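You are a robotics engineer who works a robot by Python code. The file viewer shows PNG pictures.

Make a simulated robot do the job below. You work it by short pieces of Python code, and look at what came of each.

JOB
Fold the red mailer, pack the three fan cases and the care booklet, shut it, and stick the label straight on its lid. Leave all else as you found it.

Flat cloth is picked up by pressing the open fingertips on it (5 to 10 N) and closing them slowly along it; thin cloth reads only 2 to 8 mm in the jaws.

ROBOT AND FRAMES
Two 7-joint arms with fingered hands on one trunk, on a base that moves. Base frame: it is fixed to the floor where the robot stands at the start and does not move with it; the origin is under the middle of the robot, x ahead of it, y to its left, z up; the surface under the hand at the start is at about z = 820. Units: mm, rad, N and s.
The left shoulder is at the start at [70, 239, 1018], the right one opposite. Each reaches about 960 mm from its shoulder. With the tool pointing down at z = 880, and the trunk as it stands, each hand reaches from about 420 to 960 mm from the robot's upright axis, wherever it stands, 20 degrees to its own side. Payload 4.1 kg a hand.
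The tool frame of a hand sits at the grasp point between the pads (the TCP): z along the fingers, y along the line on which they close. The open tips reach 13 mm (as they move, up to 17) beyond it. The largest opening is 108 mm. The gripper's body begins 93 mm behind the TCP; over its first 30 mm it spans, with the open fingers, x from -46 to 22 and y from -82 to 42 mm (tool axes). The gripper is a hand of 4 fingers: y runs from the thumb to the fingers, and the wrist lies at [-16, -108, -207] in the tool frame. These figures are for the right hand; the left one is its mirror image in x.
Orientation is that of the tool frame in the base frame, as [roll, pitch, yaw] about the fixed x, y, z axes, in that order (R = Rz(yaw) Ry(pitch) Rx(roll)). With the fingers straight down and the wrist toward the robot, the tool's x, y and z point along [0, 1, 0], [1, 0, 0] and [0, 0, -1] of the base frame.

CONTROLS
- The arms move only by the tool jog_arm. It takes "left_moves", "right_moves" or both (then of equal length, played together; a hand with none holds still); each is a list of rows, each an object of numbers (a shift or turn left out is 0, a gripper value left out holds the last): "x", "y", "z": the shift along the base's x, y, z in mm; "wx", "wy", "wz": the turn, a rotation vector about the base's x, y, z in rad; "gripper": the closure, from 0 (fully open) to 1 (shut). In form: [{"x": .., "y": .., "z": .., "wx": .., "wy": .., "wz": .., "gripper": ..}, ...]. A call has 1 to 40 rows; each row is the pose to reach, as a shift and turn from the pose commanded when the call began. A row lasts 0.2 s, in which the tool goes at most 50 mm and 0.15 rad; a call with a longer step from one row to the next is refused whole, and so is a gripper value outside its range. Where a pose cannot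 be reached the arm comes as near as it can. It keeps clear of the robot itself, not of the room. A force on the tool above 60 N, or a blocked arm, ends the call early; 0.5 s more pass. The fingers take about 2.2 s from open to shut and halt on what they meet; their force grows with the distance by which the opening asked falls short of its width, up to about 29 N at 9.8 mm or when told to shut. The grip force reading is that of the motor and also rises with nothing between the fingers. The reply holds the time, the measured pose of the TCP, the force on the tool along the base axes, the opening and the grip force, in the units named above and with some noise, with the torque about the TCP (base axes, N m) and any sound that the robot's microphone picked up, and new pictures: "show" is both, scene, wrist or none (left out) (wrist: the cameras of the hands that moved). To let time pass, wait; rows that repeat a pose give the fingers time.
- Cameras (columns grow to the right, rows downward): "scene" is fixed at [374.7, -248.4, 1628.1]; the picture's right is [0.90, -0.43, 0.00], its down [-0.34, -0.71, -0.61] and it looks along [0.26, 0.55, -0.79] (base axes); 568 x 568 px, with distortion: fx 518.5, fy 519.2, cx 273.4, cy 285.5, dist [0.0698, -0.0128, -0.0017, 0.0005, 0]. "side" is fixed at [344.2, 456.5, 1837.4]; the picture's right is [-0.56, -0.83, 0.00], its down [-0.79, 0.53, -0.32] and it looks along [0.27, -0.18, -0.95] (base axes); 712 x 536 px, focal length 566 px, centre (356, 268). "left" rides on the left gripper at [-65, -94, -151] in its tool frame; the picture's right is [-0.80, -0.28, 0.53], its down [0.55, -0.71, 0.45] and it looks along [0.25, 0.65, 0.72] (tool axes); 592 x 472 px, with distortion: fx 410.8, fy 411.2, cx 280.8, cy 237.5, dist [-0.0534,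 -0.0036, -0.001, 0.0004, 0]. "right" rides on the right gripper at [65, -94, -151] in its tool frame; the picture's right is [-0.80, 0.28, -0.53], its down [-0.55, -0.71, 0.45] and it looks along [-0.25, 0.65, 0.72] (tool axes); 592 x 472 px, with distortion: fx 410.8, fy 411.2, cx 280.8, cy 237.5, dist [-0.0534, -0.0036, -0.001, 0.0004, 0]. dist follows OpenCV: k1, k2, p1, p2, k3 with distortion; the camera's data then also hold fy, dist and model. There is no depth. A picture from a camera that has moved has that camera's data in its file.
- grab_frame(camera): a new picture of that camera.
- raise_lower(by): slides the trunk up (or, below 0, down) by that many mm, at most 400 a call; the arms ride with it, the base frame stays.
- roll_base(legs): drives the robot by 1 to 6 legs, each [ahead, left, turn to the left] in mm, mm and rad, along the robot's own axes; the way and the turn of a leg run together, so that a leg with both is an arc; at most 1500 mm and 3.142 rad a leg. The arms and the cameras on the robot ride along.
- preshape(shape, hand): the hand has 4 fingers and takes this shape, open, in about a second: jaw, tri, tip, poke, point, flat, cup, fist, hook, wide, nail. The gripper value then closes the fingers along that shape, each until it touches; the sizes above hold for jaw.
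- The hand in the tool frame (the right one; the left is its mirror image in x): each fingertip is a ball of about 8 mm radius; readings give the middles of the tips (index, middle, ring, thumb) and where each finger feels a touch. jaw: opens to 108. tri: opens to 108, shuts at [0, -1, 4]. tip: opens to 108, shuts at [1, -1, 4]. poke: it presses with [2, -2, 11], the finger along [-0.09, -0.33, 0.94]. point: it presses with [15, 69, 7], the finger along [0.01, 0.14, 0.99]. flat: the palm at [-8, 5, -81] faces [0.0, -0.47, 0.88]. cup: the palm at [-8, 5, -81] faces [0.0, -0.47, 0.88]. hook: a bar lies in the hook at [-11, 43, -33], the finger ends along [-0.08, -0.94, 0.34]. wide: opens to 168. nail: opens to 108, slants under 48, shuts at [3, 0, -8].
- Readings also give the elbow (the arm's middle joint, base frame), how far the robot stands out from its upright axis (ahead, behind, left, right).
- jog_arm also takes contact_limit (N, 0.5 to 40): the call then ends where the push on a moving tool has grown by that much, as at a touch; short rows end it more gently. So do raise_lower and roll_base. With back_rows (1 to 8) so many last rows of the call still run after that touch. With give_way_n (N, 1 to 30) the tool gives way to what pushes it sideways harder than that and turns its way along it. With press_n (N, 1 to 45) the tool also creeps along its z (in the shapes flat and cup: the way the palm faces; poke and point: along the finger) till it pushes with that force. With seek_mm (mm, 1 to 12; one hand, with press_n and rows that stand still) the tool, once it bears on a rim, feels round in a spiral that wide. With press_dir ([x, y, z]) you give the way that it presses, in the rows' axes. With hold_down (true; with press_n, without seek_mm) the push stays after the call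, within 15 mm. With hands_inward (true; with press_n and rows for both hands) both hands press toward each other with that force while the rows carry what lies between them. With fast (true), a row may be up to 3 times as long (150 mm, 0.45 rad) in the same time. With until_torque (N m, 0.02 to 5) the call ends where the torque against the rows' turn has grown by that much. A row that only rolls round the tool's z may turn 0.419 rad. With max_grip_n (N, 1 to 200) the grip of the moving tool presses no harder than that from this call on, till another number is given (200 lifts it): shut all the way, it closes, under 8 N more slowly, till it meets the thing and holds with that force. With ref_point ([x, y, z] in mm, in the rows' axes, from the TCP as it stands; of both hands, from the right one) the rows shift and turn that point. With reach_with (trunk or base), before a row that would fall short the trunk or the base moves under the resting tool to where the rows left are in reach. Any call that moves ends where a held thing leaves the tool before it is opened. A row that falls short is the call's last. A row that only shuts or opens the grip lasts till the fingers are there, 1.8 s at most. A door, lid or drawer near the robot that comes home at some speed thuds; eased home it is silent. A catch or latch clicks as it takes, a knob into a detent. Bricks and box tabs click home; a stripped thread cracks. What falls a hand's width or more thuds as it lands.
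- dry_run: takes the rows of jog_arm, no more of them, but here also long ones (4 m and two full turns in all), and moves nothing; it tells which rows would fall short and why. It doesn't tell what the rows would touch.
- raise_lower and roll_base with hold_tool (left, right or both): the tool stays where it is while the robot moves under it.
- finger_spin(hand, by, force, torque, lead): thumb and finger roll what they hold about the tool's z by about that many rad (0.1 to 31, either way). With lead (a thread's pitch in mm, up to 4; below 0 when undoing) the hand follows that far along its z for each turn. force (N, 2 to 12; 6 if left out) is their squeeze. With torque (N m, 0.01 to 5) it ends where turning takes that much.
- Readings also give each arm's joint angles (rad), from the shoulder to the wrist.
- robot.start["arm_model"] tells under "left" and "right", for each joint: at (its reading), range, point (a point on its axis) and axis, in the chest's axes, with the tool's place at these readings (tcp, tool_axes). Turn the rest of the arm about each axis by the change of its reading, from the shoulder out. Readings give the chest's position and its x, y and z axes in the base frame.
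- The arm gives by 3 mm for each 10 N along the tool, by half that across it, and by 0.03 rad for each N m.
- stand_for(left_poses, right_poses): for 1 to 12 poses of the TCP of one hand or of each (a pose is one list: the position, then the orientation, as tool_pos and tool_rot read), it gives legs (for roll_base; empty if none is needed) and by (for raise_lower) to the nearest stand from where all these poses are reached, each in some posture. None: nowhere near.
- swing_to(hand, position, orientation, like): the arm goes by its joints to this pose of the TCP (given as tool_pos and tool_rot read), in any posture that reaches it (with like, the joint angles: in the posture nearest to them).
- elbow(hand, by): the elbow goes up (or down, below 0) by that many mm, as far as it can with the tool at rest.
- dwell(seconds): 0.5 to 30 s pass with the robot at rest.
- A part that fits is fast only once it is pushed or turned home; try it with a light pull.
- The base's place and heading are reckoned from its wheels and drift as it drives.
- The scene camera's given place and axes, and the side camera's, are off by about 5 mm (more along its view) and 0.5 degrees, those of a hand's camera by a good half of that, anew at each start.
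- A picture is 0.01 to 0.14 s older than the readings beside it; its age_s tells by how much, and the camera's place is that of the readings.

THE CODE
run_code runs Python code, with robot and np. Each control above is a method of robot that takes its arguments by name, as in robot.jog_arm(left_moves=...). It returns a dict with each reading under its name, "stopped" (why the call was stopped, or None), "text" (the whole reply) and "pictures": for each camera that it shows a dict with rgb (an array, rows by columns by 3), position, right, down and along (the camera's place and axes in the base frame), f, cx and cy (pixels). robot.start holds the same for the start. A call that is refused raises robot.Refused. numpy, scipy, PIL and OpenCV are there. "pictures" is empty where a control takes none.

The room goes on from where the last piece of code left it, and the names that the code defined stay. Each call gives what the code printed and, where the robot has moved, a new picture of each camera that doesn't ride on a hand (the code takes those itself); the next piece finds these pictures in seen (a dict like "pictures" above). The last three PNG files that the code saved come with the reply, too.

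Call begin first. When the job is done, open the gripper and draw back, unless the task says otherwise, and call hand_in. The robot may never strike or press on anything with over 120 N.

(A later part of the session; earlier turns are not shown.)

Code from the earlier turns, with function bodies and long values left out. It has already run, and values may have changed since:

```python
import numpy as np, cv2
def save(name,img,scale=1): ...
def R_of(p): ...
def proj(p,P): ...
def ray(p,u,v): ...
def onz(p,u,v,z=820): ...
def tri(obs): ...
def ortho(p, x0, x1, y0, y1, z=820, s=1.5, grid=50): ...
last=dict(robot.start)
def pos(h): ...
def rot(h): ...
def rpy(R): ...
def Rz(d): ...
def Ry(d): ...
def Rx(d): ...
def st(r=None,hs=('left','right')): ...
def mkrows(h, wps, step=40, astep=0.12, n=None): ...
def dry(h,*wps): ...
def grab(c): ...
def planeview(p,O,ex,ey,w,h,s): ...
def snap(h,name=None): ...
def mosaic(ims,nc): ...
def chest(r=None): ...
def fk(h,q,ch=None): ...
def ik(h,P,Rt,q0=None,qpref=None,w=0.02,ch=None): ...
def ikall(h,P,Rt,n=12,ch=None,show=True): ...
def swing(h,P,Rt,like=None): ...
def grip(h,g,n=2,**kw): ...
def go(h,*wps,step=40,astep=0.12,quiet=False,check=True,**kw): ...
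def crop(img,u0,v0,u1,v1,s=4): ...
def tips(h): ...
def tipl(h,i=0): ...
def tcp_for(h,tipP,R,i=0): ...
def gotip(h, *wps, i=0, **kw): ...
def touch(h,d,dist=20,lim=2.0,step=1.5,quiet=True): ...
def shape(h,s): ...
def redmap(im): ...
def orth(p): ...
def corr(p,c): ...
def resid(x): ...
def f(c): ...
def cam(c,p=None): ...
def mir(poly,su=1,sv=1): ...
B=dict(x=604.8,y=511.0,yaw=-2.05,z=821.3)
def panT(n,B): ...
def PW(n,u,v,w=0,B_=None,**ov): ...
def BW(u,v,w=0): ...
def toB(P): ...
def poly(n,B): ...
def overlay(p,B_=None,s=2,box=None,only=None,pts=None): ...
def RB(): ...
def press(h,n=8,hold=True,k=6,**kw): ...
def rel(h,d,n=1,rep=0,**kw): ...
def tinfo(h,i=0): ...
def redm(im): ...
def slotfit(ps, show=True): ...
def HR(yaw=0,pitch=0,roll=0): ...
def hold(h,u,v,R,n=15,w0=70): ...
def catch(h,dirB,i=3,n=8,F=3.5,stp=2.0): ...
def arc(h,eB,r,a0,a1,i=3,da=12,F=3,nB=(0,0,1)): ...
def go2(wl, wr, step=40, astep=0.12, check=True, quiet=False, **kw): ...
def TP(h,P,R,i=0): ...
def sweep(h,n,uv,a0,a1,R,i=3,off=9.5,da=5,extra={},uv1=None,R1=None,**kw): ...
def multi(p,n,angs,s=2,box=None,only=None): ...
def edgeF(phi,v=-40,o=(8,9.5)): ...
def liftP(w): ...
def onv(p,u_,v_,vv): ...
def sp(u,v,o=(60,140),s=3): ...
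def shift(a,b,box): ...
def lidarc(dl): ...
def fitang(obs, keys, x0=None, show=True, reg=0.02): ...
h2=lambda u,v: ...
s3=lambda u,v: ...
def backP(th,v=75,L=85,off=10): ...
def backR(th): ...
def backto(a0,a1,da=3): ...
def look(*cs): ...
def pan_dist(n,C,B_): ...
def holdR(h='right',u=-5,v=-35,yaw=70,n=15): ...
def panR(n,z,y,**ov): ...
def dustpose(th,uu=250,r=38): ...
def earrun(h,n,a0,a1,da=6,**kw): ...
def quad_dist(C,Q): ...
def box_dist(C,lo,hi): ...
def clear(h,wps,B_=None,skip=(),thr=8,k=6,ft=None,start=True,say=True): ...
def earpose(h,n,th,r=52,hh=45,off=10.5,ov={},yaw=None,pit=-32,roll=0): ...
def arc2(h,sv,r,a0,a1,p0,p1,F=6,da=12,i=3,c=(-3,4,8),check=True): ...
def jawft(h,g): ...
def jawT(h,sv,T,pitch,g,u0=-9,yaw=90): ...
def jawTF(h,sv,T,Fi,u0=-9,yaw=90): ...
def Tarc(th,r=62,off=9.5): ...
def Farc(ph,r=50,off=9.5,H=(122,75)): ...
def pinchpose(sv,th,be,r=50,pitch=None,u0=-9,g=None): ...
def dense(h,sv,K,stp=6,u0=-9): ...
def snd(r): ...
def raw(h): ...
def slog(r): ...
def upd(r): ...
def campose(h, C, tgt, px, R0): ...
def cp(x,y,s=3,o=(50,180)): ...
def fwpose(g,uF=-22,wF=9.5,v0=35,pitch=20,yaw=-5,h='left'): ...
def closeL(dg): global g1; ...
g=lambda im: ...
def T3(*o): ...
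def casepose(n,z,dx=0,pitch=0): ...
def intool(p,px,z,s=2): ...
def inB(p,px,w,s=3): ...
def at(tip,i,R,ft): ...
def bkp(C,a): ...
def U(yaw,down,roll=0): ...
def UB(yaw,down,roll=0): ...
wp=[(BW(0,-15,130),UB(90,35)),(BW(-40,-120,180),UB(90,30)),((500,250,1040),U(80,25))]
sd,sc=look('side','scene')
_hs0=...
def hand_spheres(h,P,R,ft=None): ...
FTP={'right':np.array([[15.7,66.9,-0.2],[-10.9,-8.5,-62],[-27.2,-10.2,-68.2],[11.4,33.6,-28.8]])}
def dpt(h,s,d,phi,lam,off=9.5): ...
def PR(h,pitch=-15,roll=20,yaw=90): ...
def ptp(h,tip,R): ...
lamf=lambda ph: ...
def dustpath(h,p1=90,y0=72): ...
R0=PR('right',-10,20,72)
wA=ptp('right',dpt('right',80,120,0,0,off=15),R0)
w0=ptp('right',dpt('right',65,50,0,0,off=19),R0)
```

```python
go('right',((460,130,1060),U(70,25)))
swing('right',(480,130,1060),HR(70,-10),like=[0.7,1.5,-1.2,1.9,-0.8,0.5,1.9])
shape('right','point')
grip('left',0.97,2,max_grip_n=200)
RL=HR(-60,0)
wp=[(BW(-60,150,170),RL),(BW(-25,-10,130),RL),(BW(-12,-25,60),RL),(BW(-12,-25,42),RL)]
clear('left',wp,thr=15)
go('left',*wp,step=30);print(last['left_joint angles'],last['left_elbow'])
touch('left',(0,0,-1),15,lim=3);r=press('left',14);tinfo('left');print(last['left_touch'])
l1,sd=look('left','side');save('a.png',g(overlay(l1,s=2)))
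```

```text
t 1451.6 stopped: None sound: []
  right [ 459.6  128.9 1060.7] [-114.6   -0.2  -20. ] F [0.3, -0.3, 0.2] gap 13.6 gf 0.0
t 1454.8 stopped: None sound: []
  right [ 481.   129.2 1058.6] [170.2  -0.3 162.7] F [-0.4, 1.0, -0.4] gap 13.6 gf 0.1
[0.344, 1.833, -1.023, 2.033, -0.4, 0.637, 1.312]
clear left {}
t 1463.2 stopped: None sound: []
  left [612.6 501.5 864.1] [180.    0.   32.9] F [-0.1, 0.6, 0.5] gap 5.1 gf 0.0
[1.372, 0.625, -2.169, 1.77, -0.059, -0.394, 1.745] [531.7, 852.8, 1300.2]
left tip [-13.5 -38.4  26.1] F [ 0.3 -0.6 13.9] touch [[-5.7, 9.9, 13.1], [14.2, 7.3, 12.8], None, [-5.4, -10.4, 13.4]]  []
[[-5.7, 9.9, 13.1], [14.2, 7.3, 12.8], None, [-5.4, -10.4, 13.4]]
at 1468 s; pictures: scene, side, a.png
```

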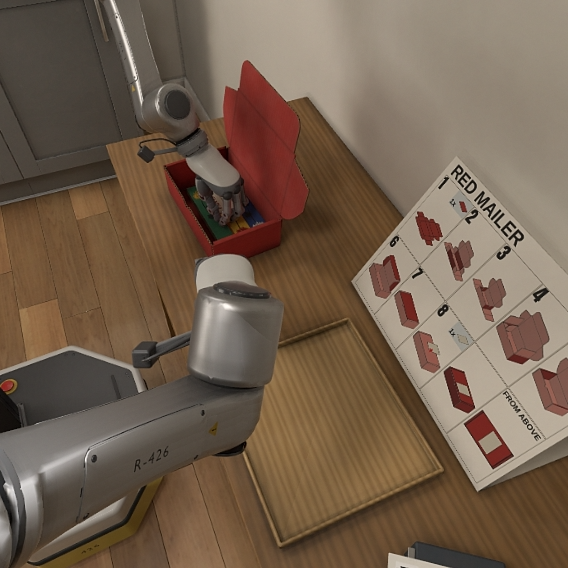

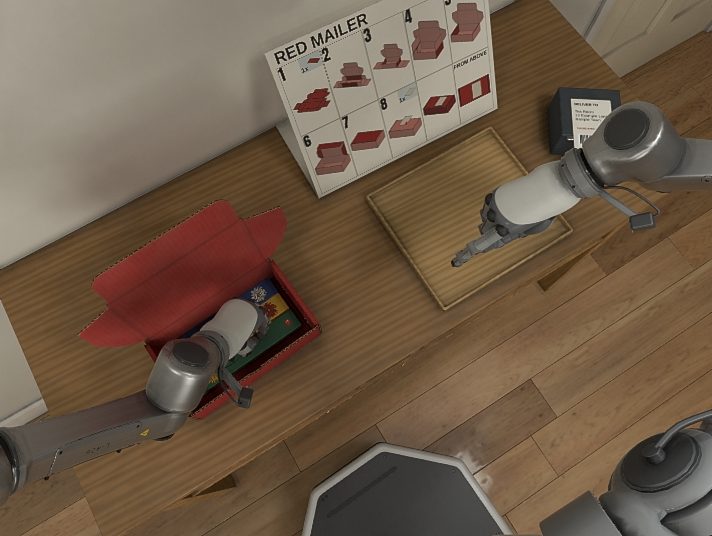

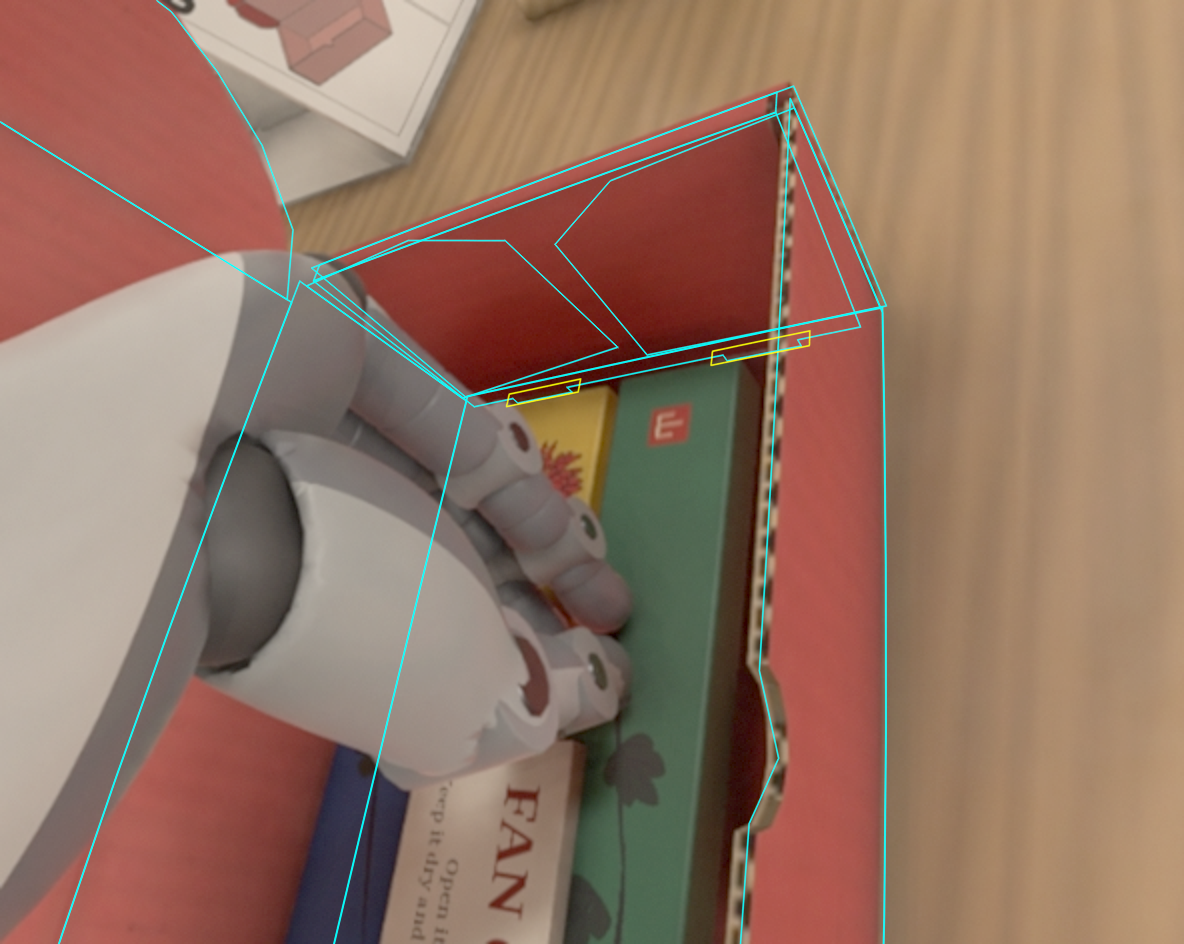

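```python
wB=ptp('right',BW(20,-250,170),PR('right',-10,5,70))
wA=ptp('right',dpt('right',70,95,0,0,off=19),R0)
wp=[wB,wA,w0]
clear('right',wp,thr=15)
go('right',*wp,step=25);print(last['right_joint angles'],last['right_elbow']);tinfo('right');tinfo('left')
r1,sd=look('right','side');F0=np.array(last['right_wrist_force']);print(F0);save('a.png',g(overlay(r1,s=2)))
```

```text
clear right {'dR': (10.9, 'tip0', 3.0)}
t 1471.9 stopped: None sound: []
  right [738.1 299.1 938. ] [169.6 -19.9 168.3] F [0.6, -0.3, 0.6] gap 103.7 gf 0.0
[0.997, 0.742, -1.333, 0.759, -0.646, 1.215, 1.709] [469.4, 75.5, 1209.4]
right tip [ 110.5 -167.6  132.8] F [ 0.6 -0.3  0.6] touch None  []
left tip [-14.8 -38.5  26.4] F [-0.3 -0.7 13.1] touch [None, None, None, [-3.0, -14.3, 12.9]]  []
[ 0.8 -0.1  0.5]
at 1472 s; pictures: scene, side, a.png
```

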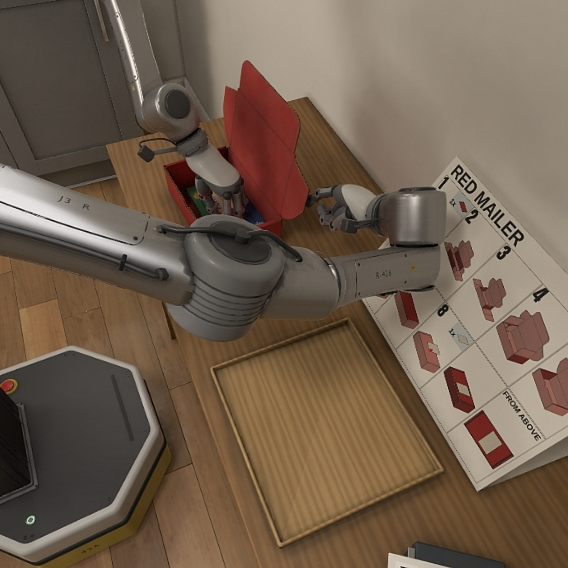

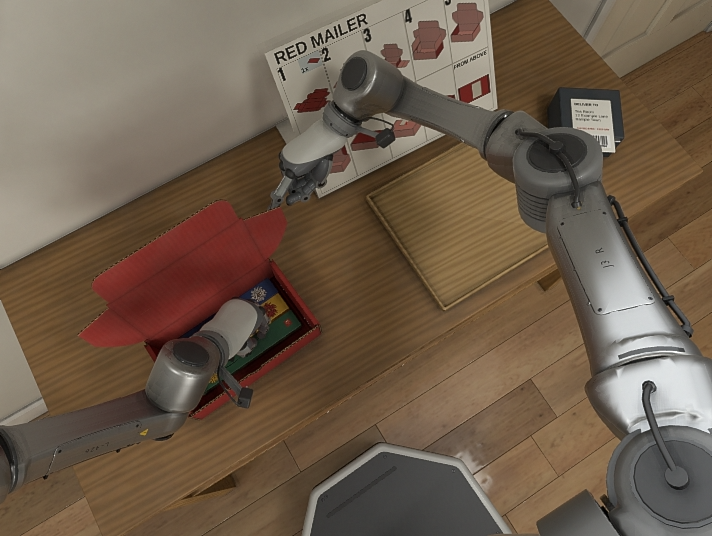

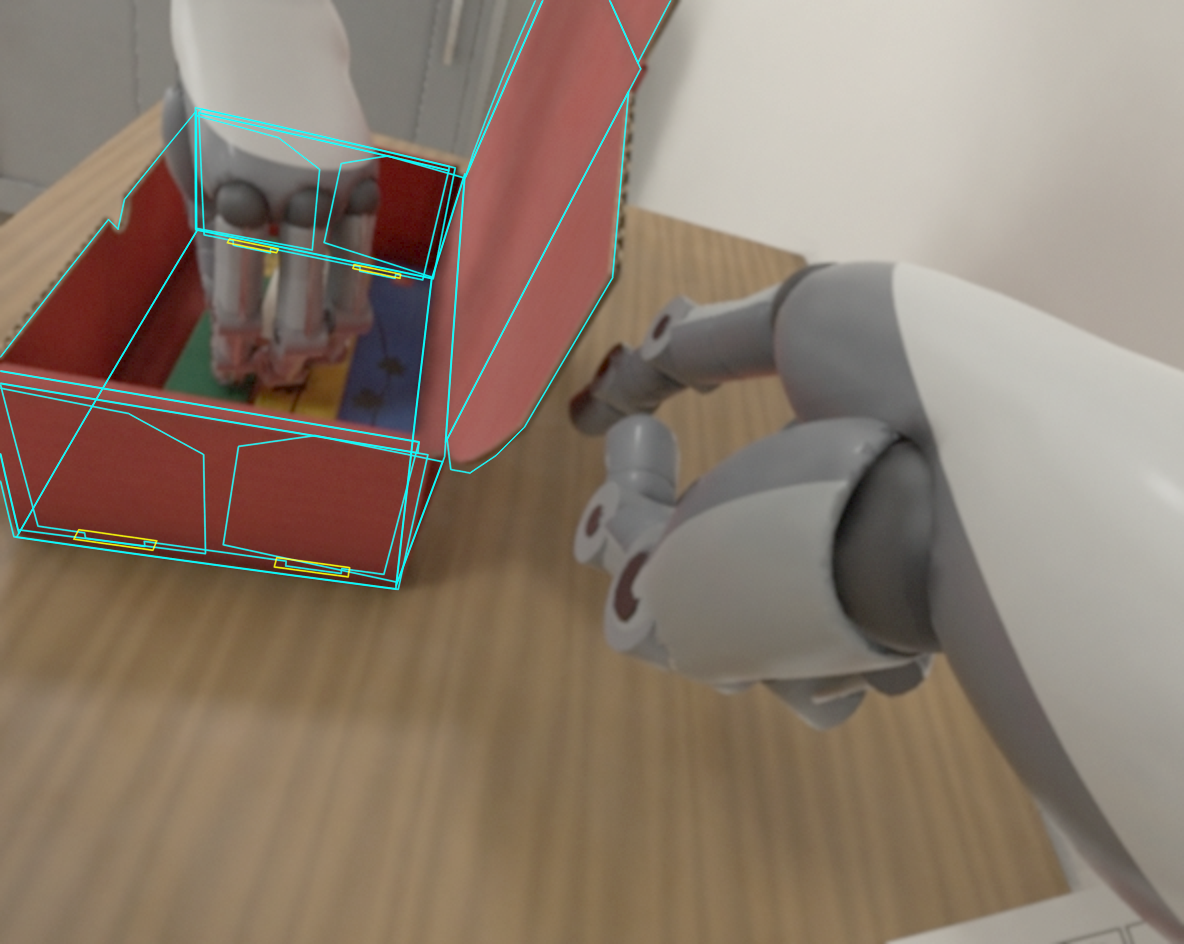

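```python
DP=dustpath('right')
r=go('right',*[w for ph,w in DP if ph<=45],step=5,astep=0.05,contact_limit=8);
r=upd(robot.dwell(seconds=1.5));tinfo('right');tinfo('left')
r1,sd,sc=look('right','side','scene');Bq={**B,'dR':45,'lid':B['lid']+lamf(45)}
save('a.png',g(overlay(r1,Bq,s=2)));save('b.png',g(overlay(sd,Bq,s=4,box=(70,165,360,435))))
```

```text
t 1475.8 stopped: None sound: []
  right [697.8 310.1 932.6] [ 159.9   -6.9 -176.9] F [2.0, -2.2, 0.1] gap 103.7 gf 0.0
right tip [  50.9 -155.3  137.4] F [ 2.5 -1.6 -0.5] touch [[19.7, 74.3, 5.5], None, None, None]  []
left tip [-14.7 -38.8  26. ] F [-0.5  0.  12.7] touch [[-6.5, 10.0, 12.4], [14.1, 7.7, 12.7], None, [-4.2, -13.9, 13.2]]  []
at 1478 s; pictures: scene, side, a.png, b.png
```

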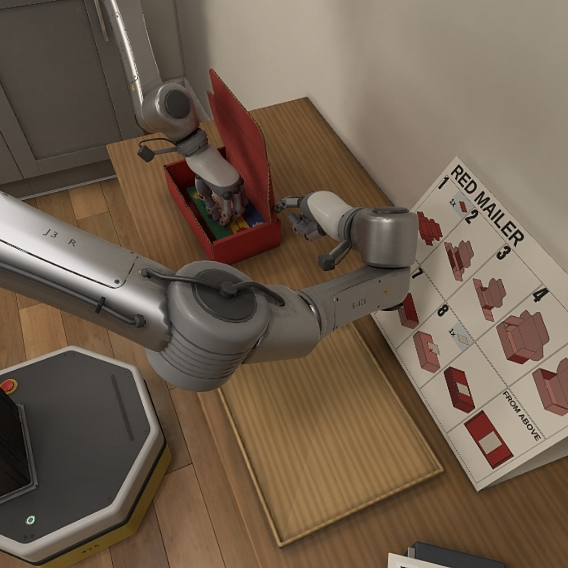

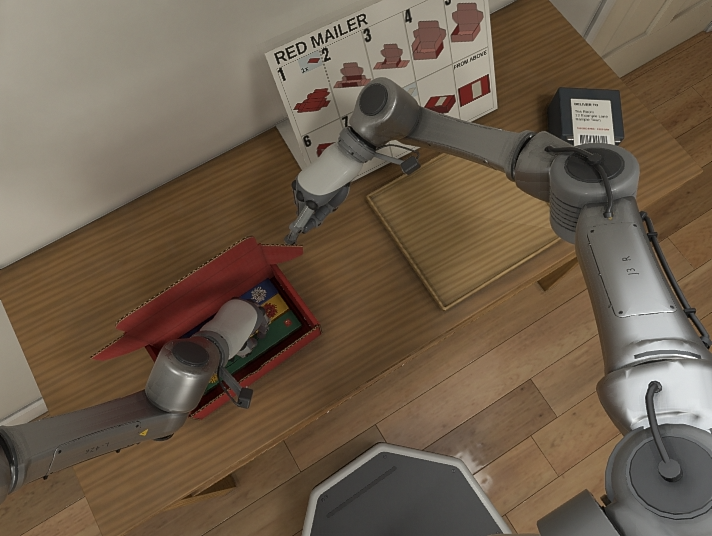

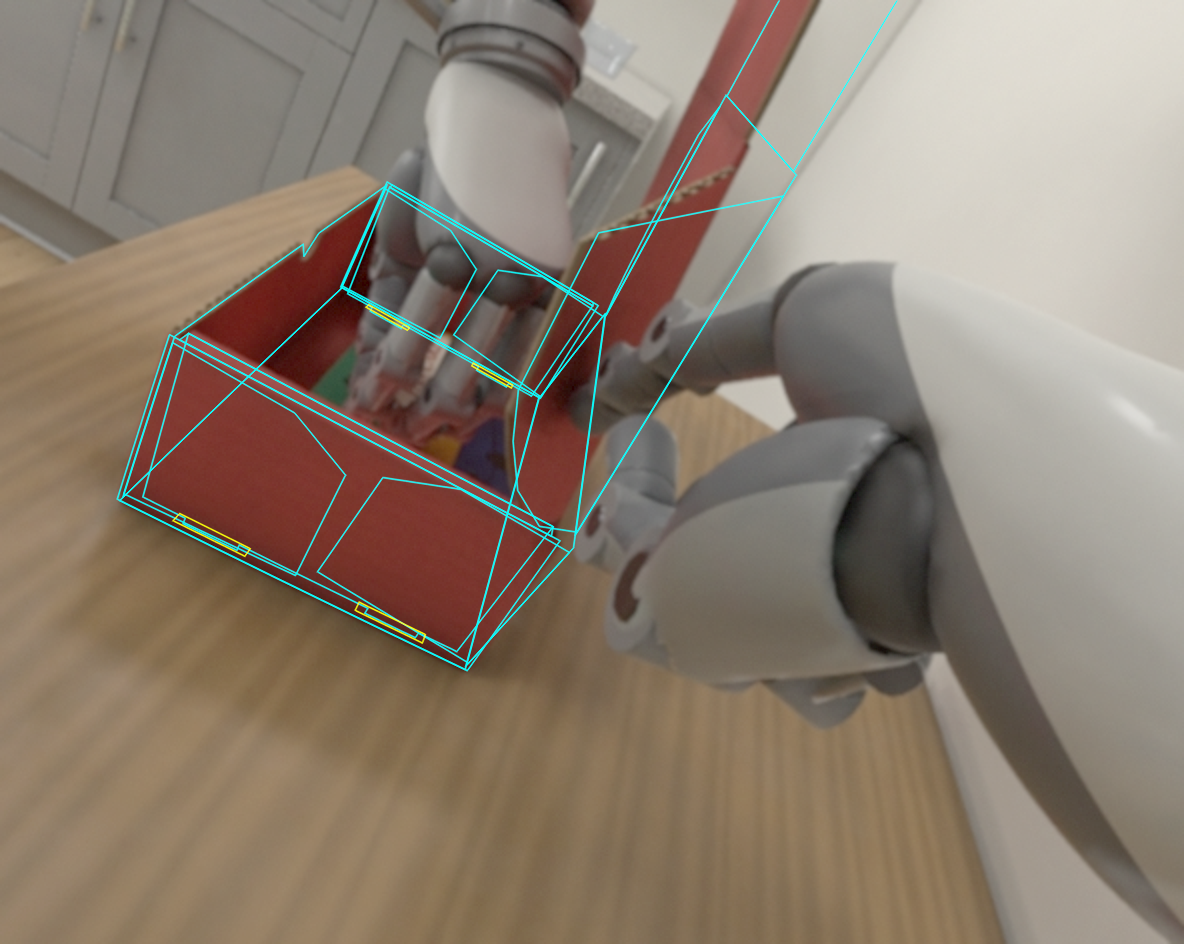

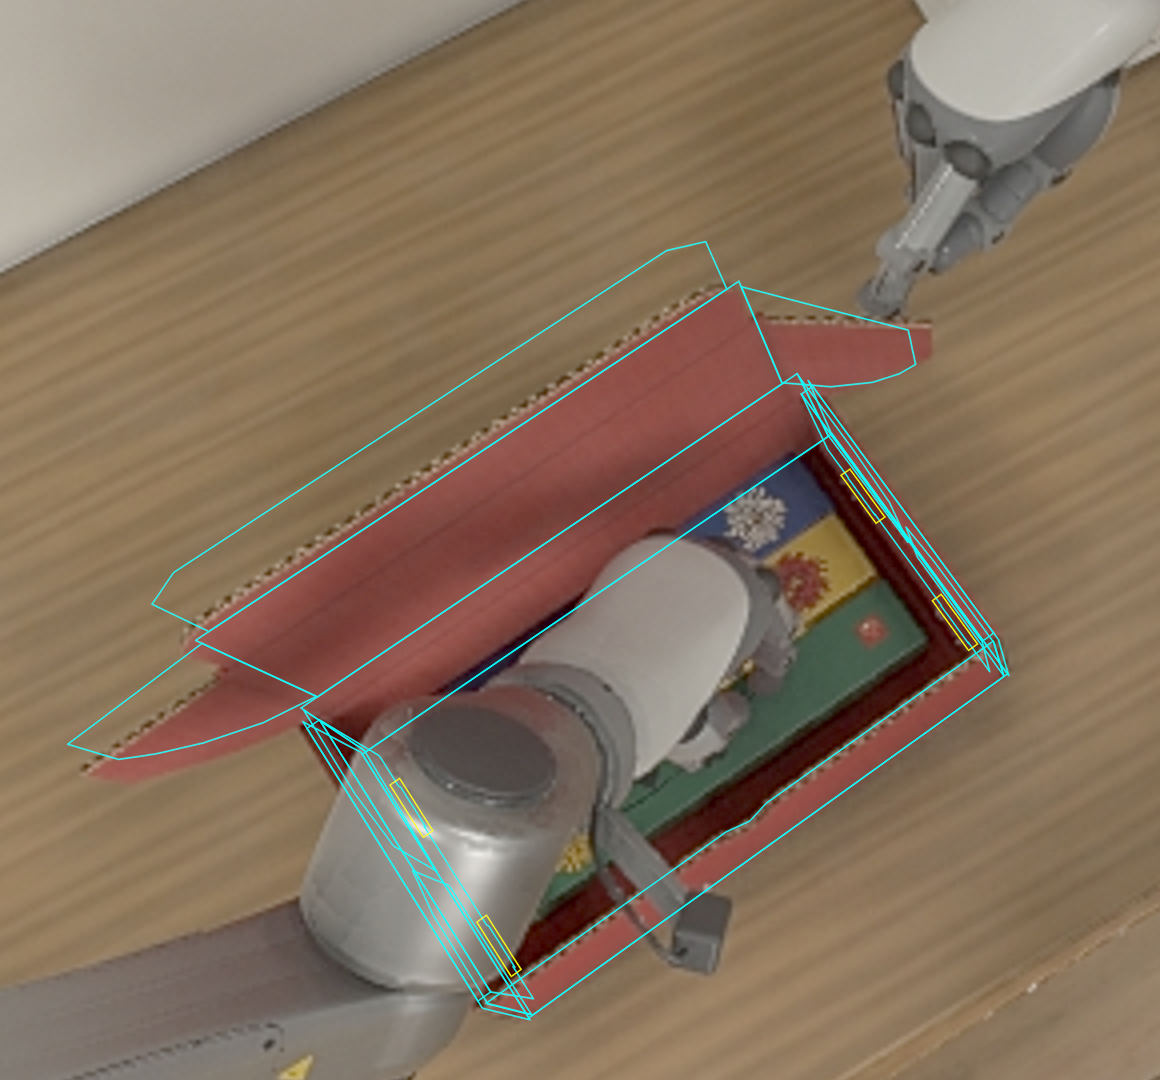

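```python
r=go('right',*[w for ph,w in DP if 45<ph<=75],step=5,astep=0.05,contact_limit=6);
r=upd(robot.dwell(seconds=1.0));tinfo('right')
r1,sd=look('right','side');Bq={**B,'dR':75,'lid':B['lid']+lamf(75)}
save('a.png',g(overlay(r1,Bq,s=2)));save('b.png',g(overlay(sd,Bq,s=4,box=(70,165,360,435))))
```

```text
t 1479.9 stopped: None sound: []
  right [688.1 329.1 935.9] [ 160.1   -2.5 -178. ] F [1.2, -3.3, -1.4] gap 103.4 gf 0.1
right tip [  41.3 -137.4  139. ] F [-0.3 -2.3 -1.8] touch [[20.2, 74.8, 4.6], None, None, None]  []
at 1482 s; pictures: scene, side, a.png, b.png
```

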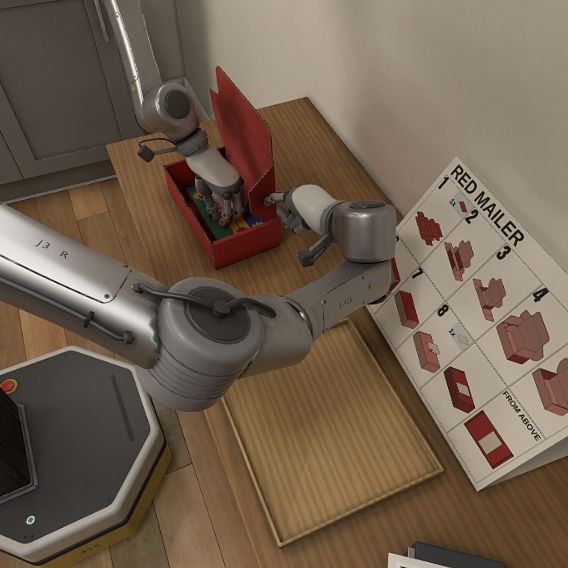

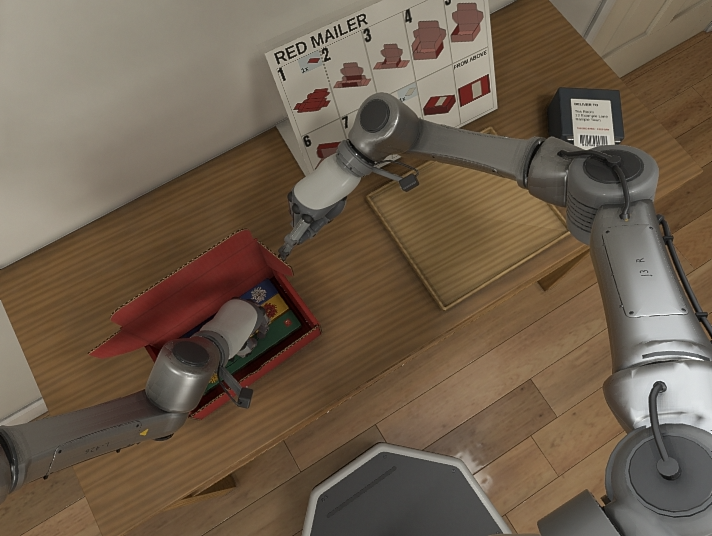

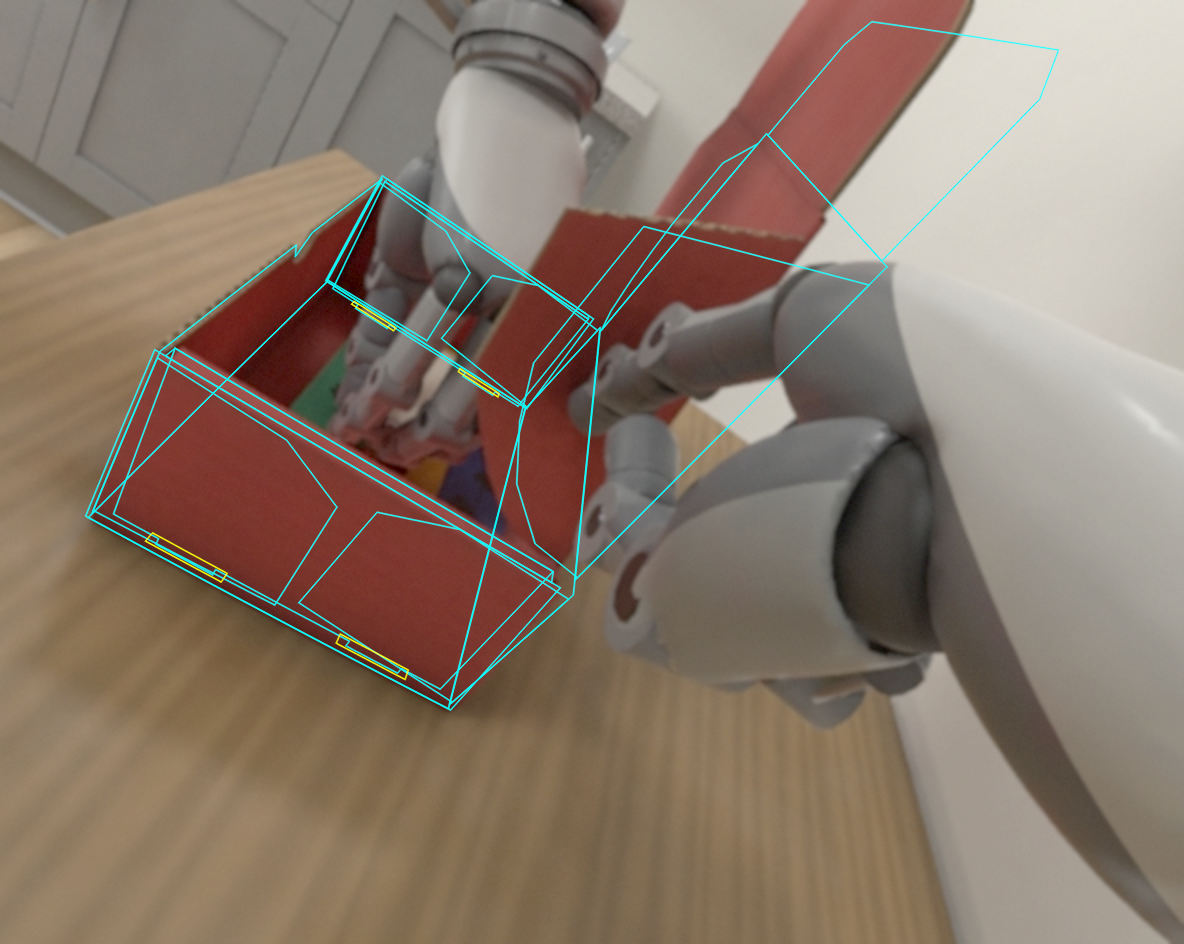

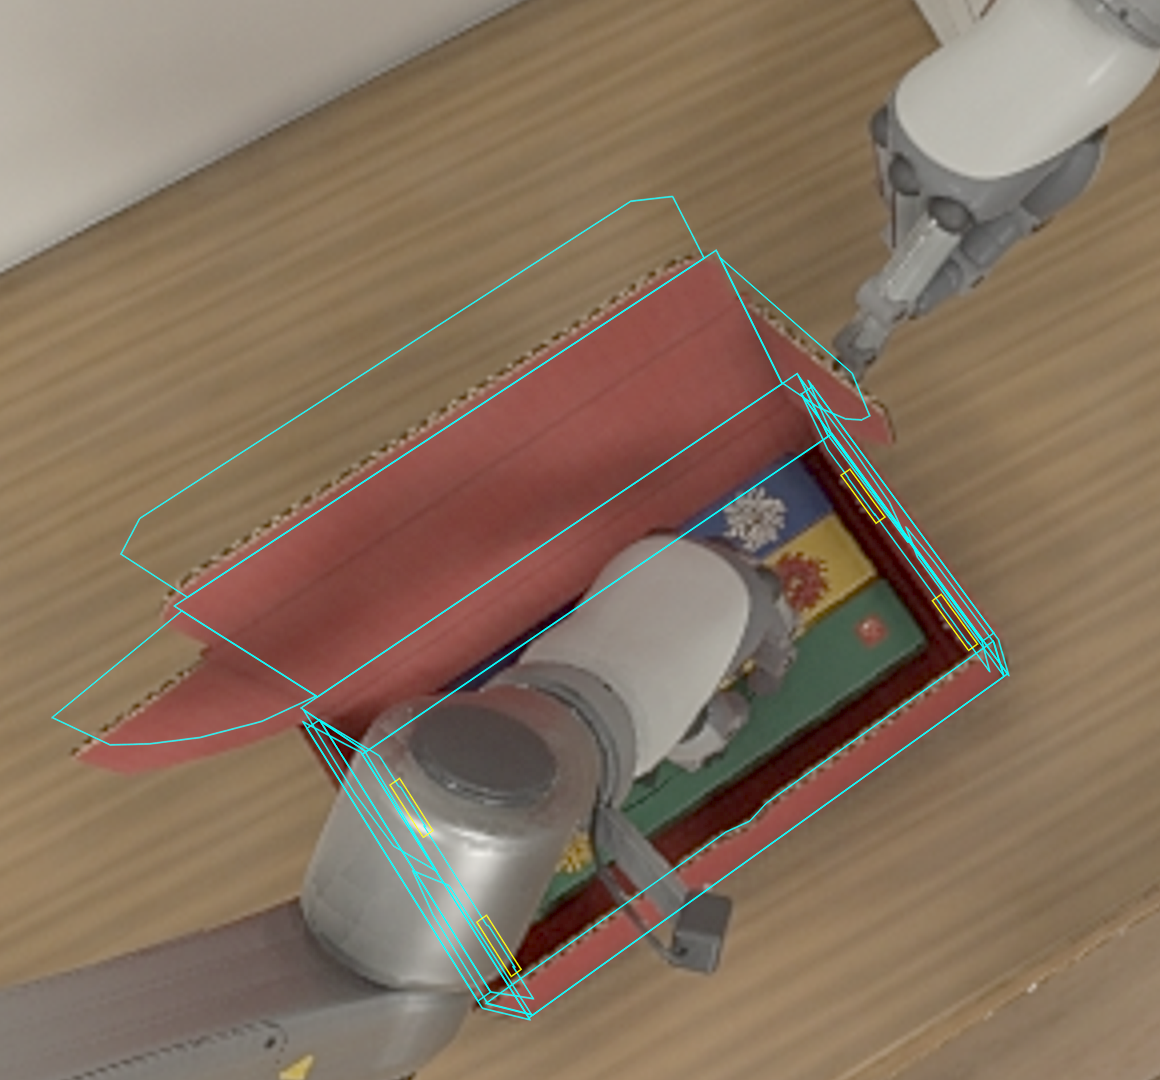

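```python
r=go('right',*[w for ph,w in DP if ph>75],step=4,astep=0.05,contact_limit=5);
r=upd(robot.dwell(seconds=0.8));tinfo('right')
r1,sd=look('right','side');Bq={**B,'dR':88,'lid':B['lid']+14}
save('a.png',g(overlay(sd,Bq,s=4,box=(70,165,360,435))))
Rr=rot('right')
r=go('right',ptp('right',BW(48,-150,140),Rr),ptp('right',BW(55,-190,140),Rr),step=6)
r=go('right',ptp('right',BW(30,-225,150),Rr),step=20)
r1,sd,sc=look('right','side','scene');Bq={**B,'dR':50}
save('b.png',g(overlay(r1,Bq,s=2)));save('c.png',g(overlay(sd,Bq,s=4,box=(70,165,360,435))))
```

```text
t 1482.9 stopped: None sound: []
  right [686.2 338.7 939. ] [ 160.    -2.6 -177.8] F [0.4, -4.0, -0.5] gap 103.6 gf 0.1
right tip [  40.4 -126.2  141. ] F [ 0.8 -3.8 -1.2] touch [[10.4, 75.0, 6.1], None, None, None]  []
t 1487.8 stopped: None sound: []
  right [705.4 278.8 938.6] [ 159.9   -3.  -178.1] F [0.1, -0.5, -0.2] gap 103.6 gf 0.0
t 1488.8 stopped: None sound: []
  right [681.7 241.7 945.8] [ 159.9   -2.5 -178.4] F [-1.4, -1.0, 0.5] gap 103.6 gf 0.1
at 1489 s; pictures: scene, side, a.png, b.png, c.png
```

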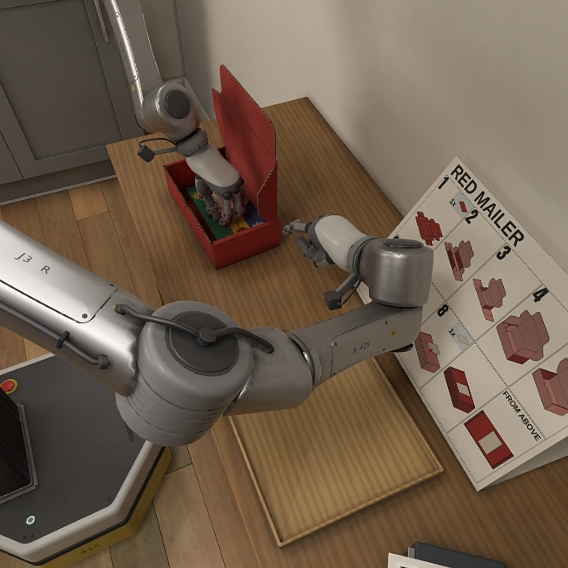

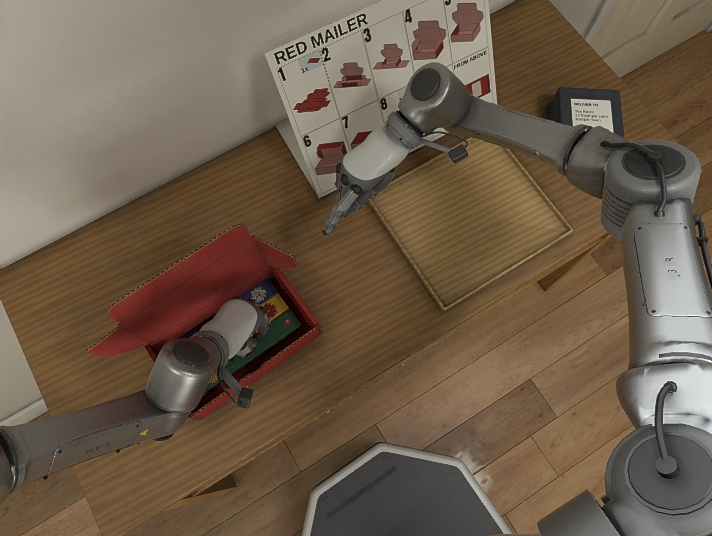

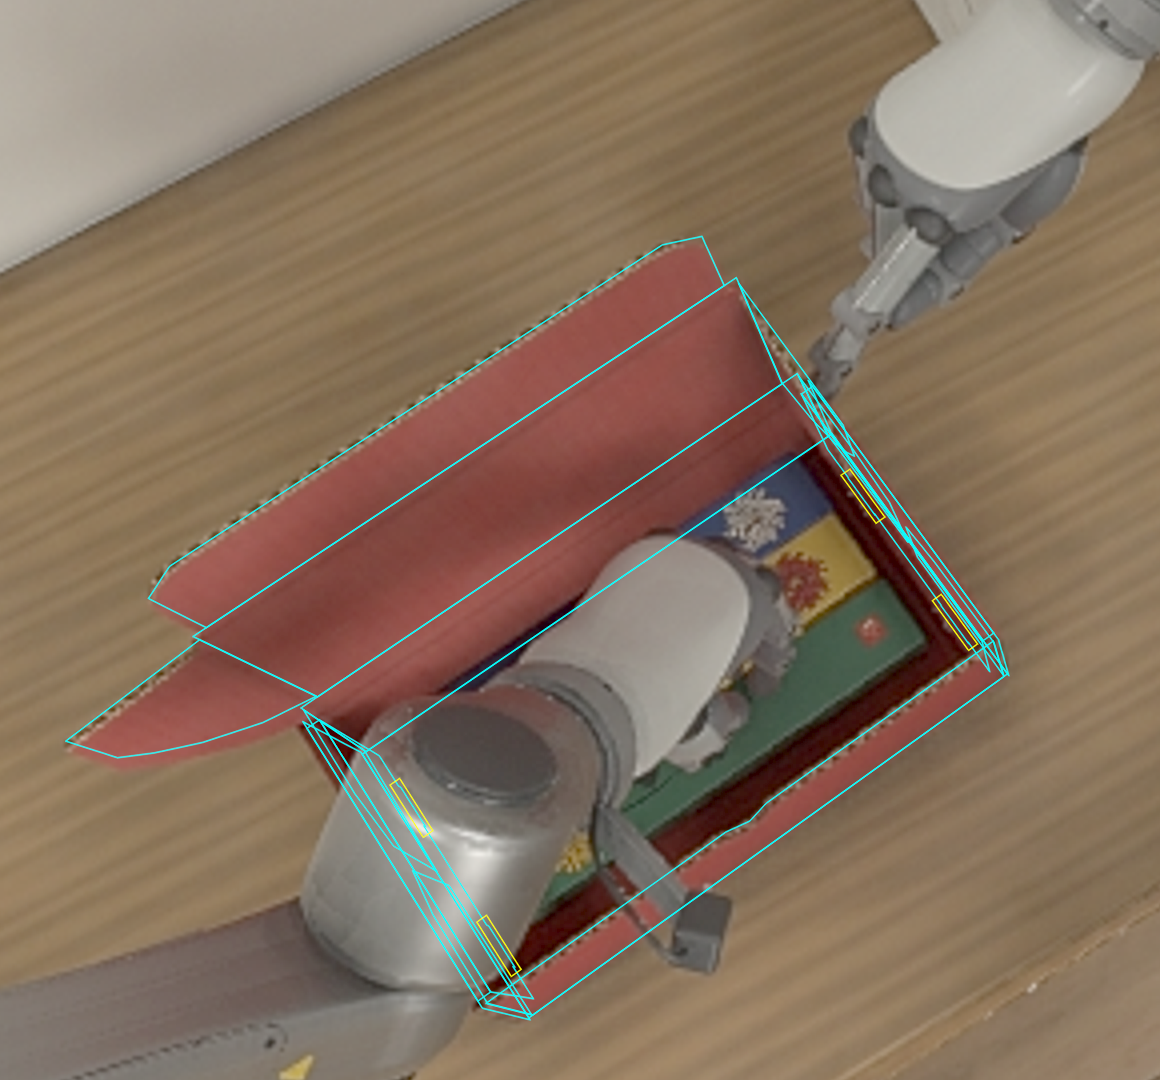

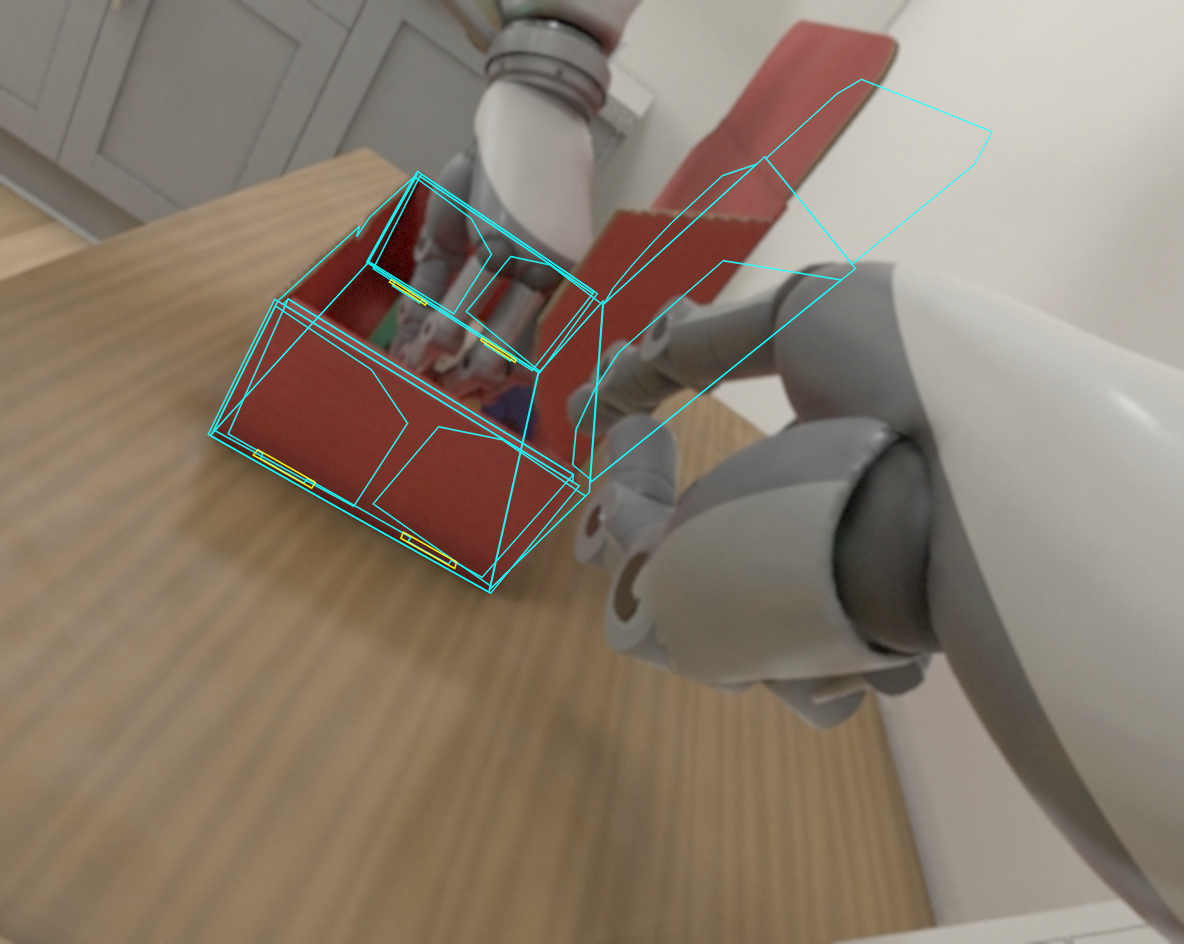

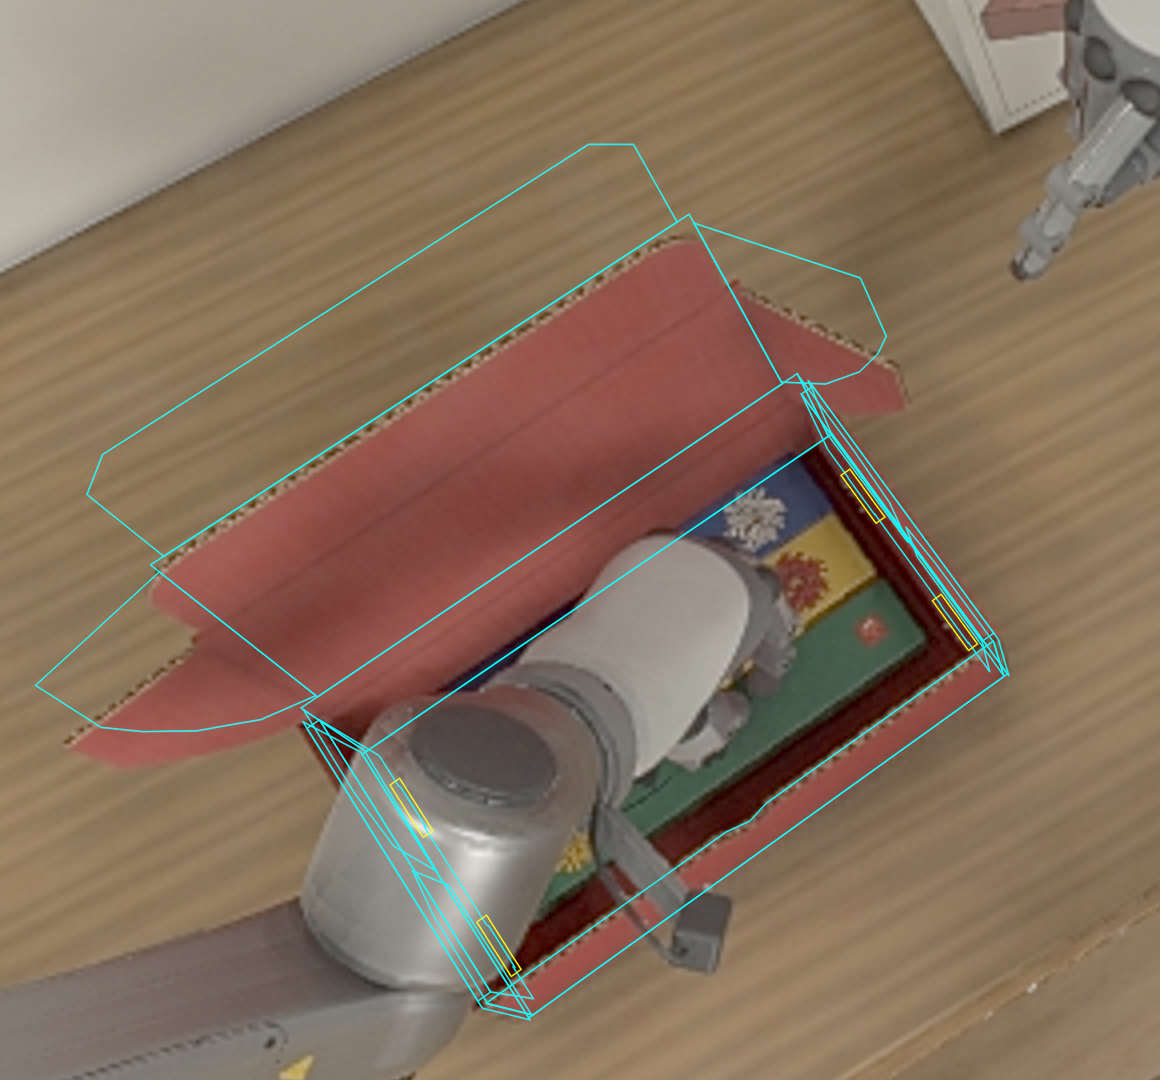

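```python
def px(x,y,s,o=(0,0)): return ((x+.5)/s-.5+o[0],(y+.5)/s-.5+o[1])
B.update(back=89,lid=5,dR=52)
O=(70,165)
obs=[(sd,'dR',255,-181,px(900,368,4,O)),(sd,'lid',284.5,-117.5,px(732,283,4,O)),(sd,'lid',284.5,117.5,px(193,635,4,O)),(sd,'dL',255,181,px(65,743,4,O)),(r1,'dR',255,-181,px(618,211,2)),(r1,'lid',284.5,-117.5,px(787,203,2)),(r1,'tuck',345,-106,px(897,42,2))]
fitang(obs,['lid','dR','dL','tuck'])
rel('left',(0,0,12),2,0)
wp=[(BW(-25,-10,130),RL),(BW(-70,150,170),RL),(BW(-40,260,190),HR(-70,-10))]
clear('left',wp,thr=15);go('left',*wp,step=30)
shape('left','point')
r1,sd,sc=look('right','side','scene')
save('b.png',g(overlay(r1,s=2)));save('c.png',g(overlay(sd,s=4,box=(70,165,360,435))))
```

```text
{'lid': 2.56, 'dR': 58.98, 'dL': -5.89, 'tuck': -0.3} [0.5 0.3 1.8 0.4 0.5 1.5 0.4 0.2 0.1 0.  0.1 1.1 1.4 5. ]
clear left {}
t 1493.7 stopped: None sound: []
  left [ 571.6  786.3 1010.7] [170.1   0.1  22.7] F [0.4, -0.2, 0.0] gap 4.0 gf 0.0
at 1497 s; pictures: scene, side, b.png, c.png
```

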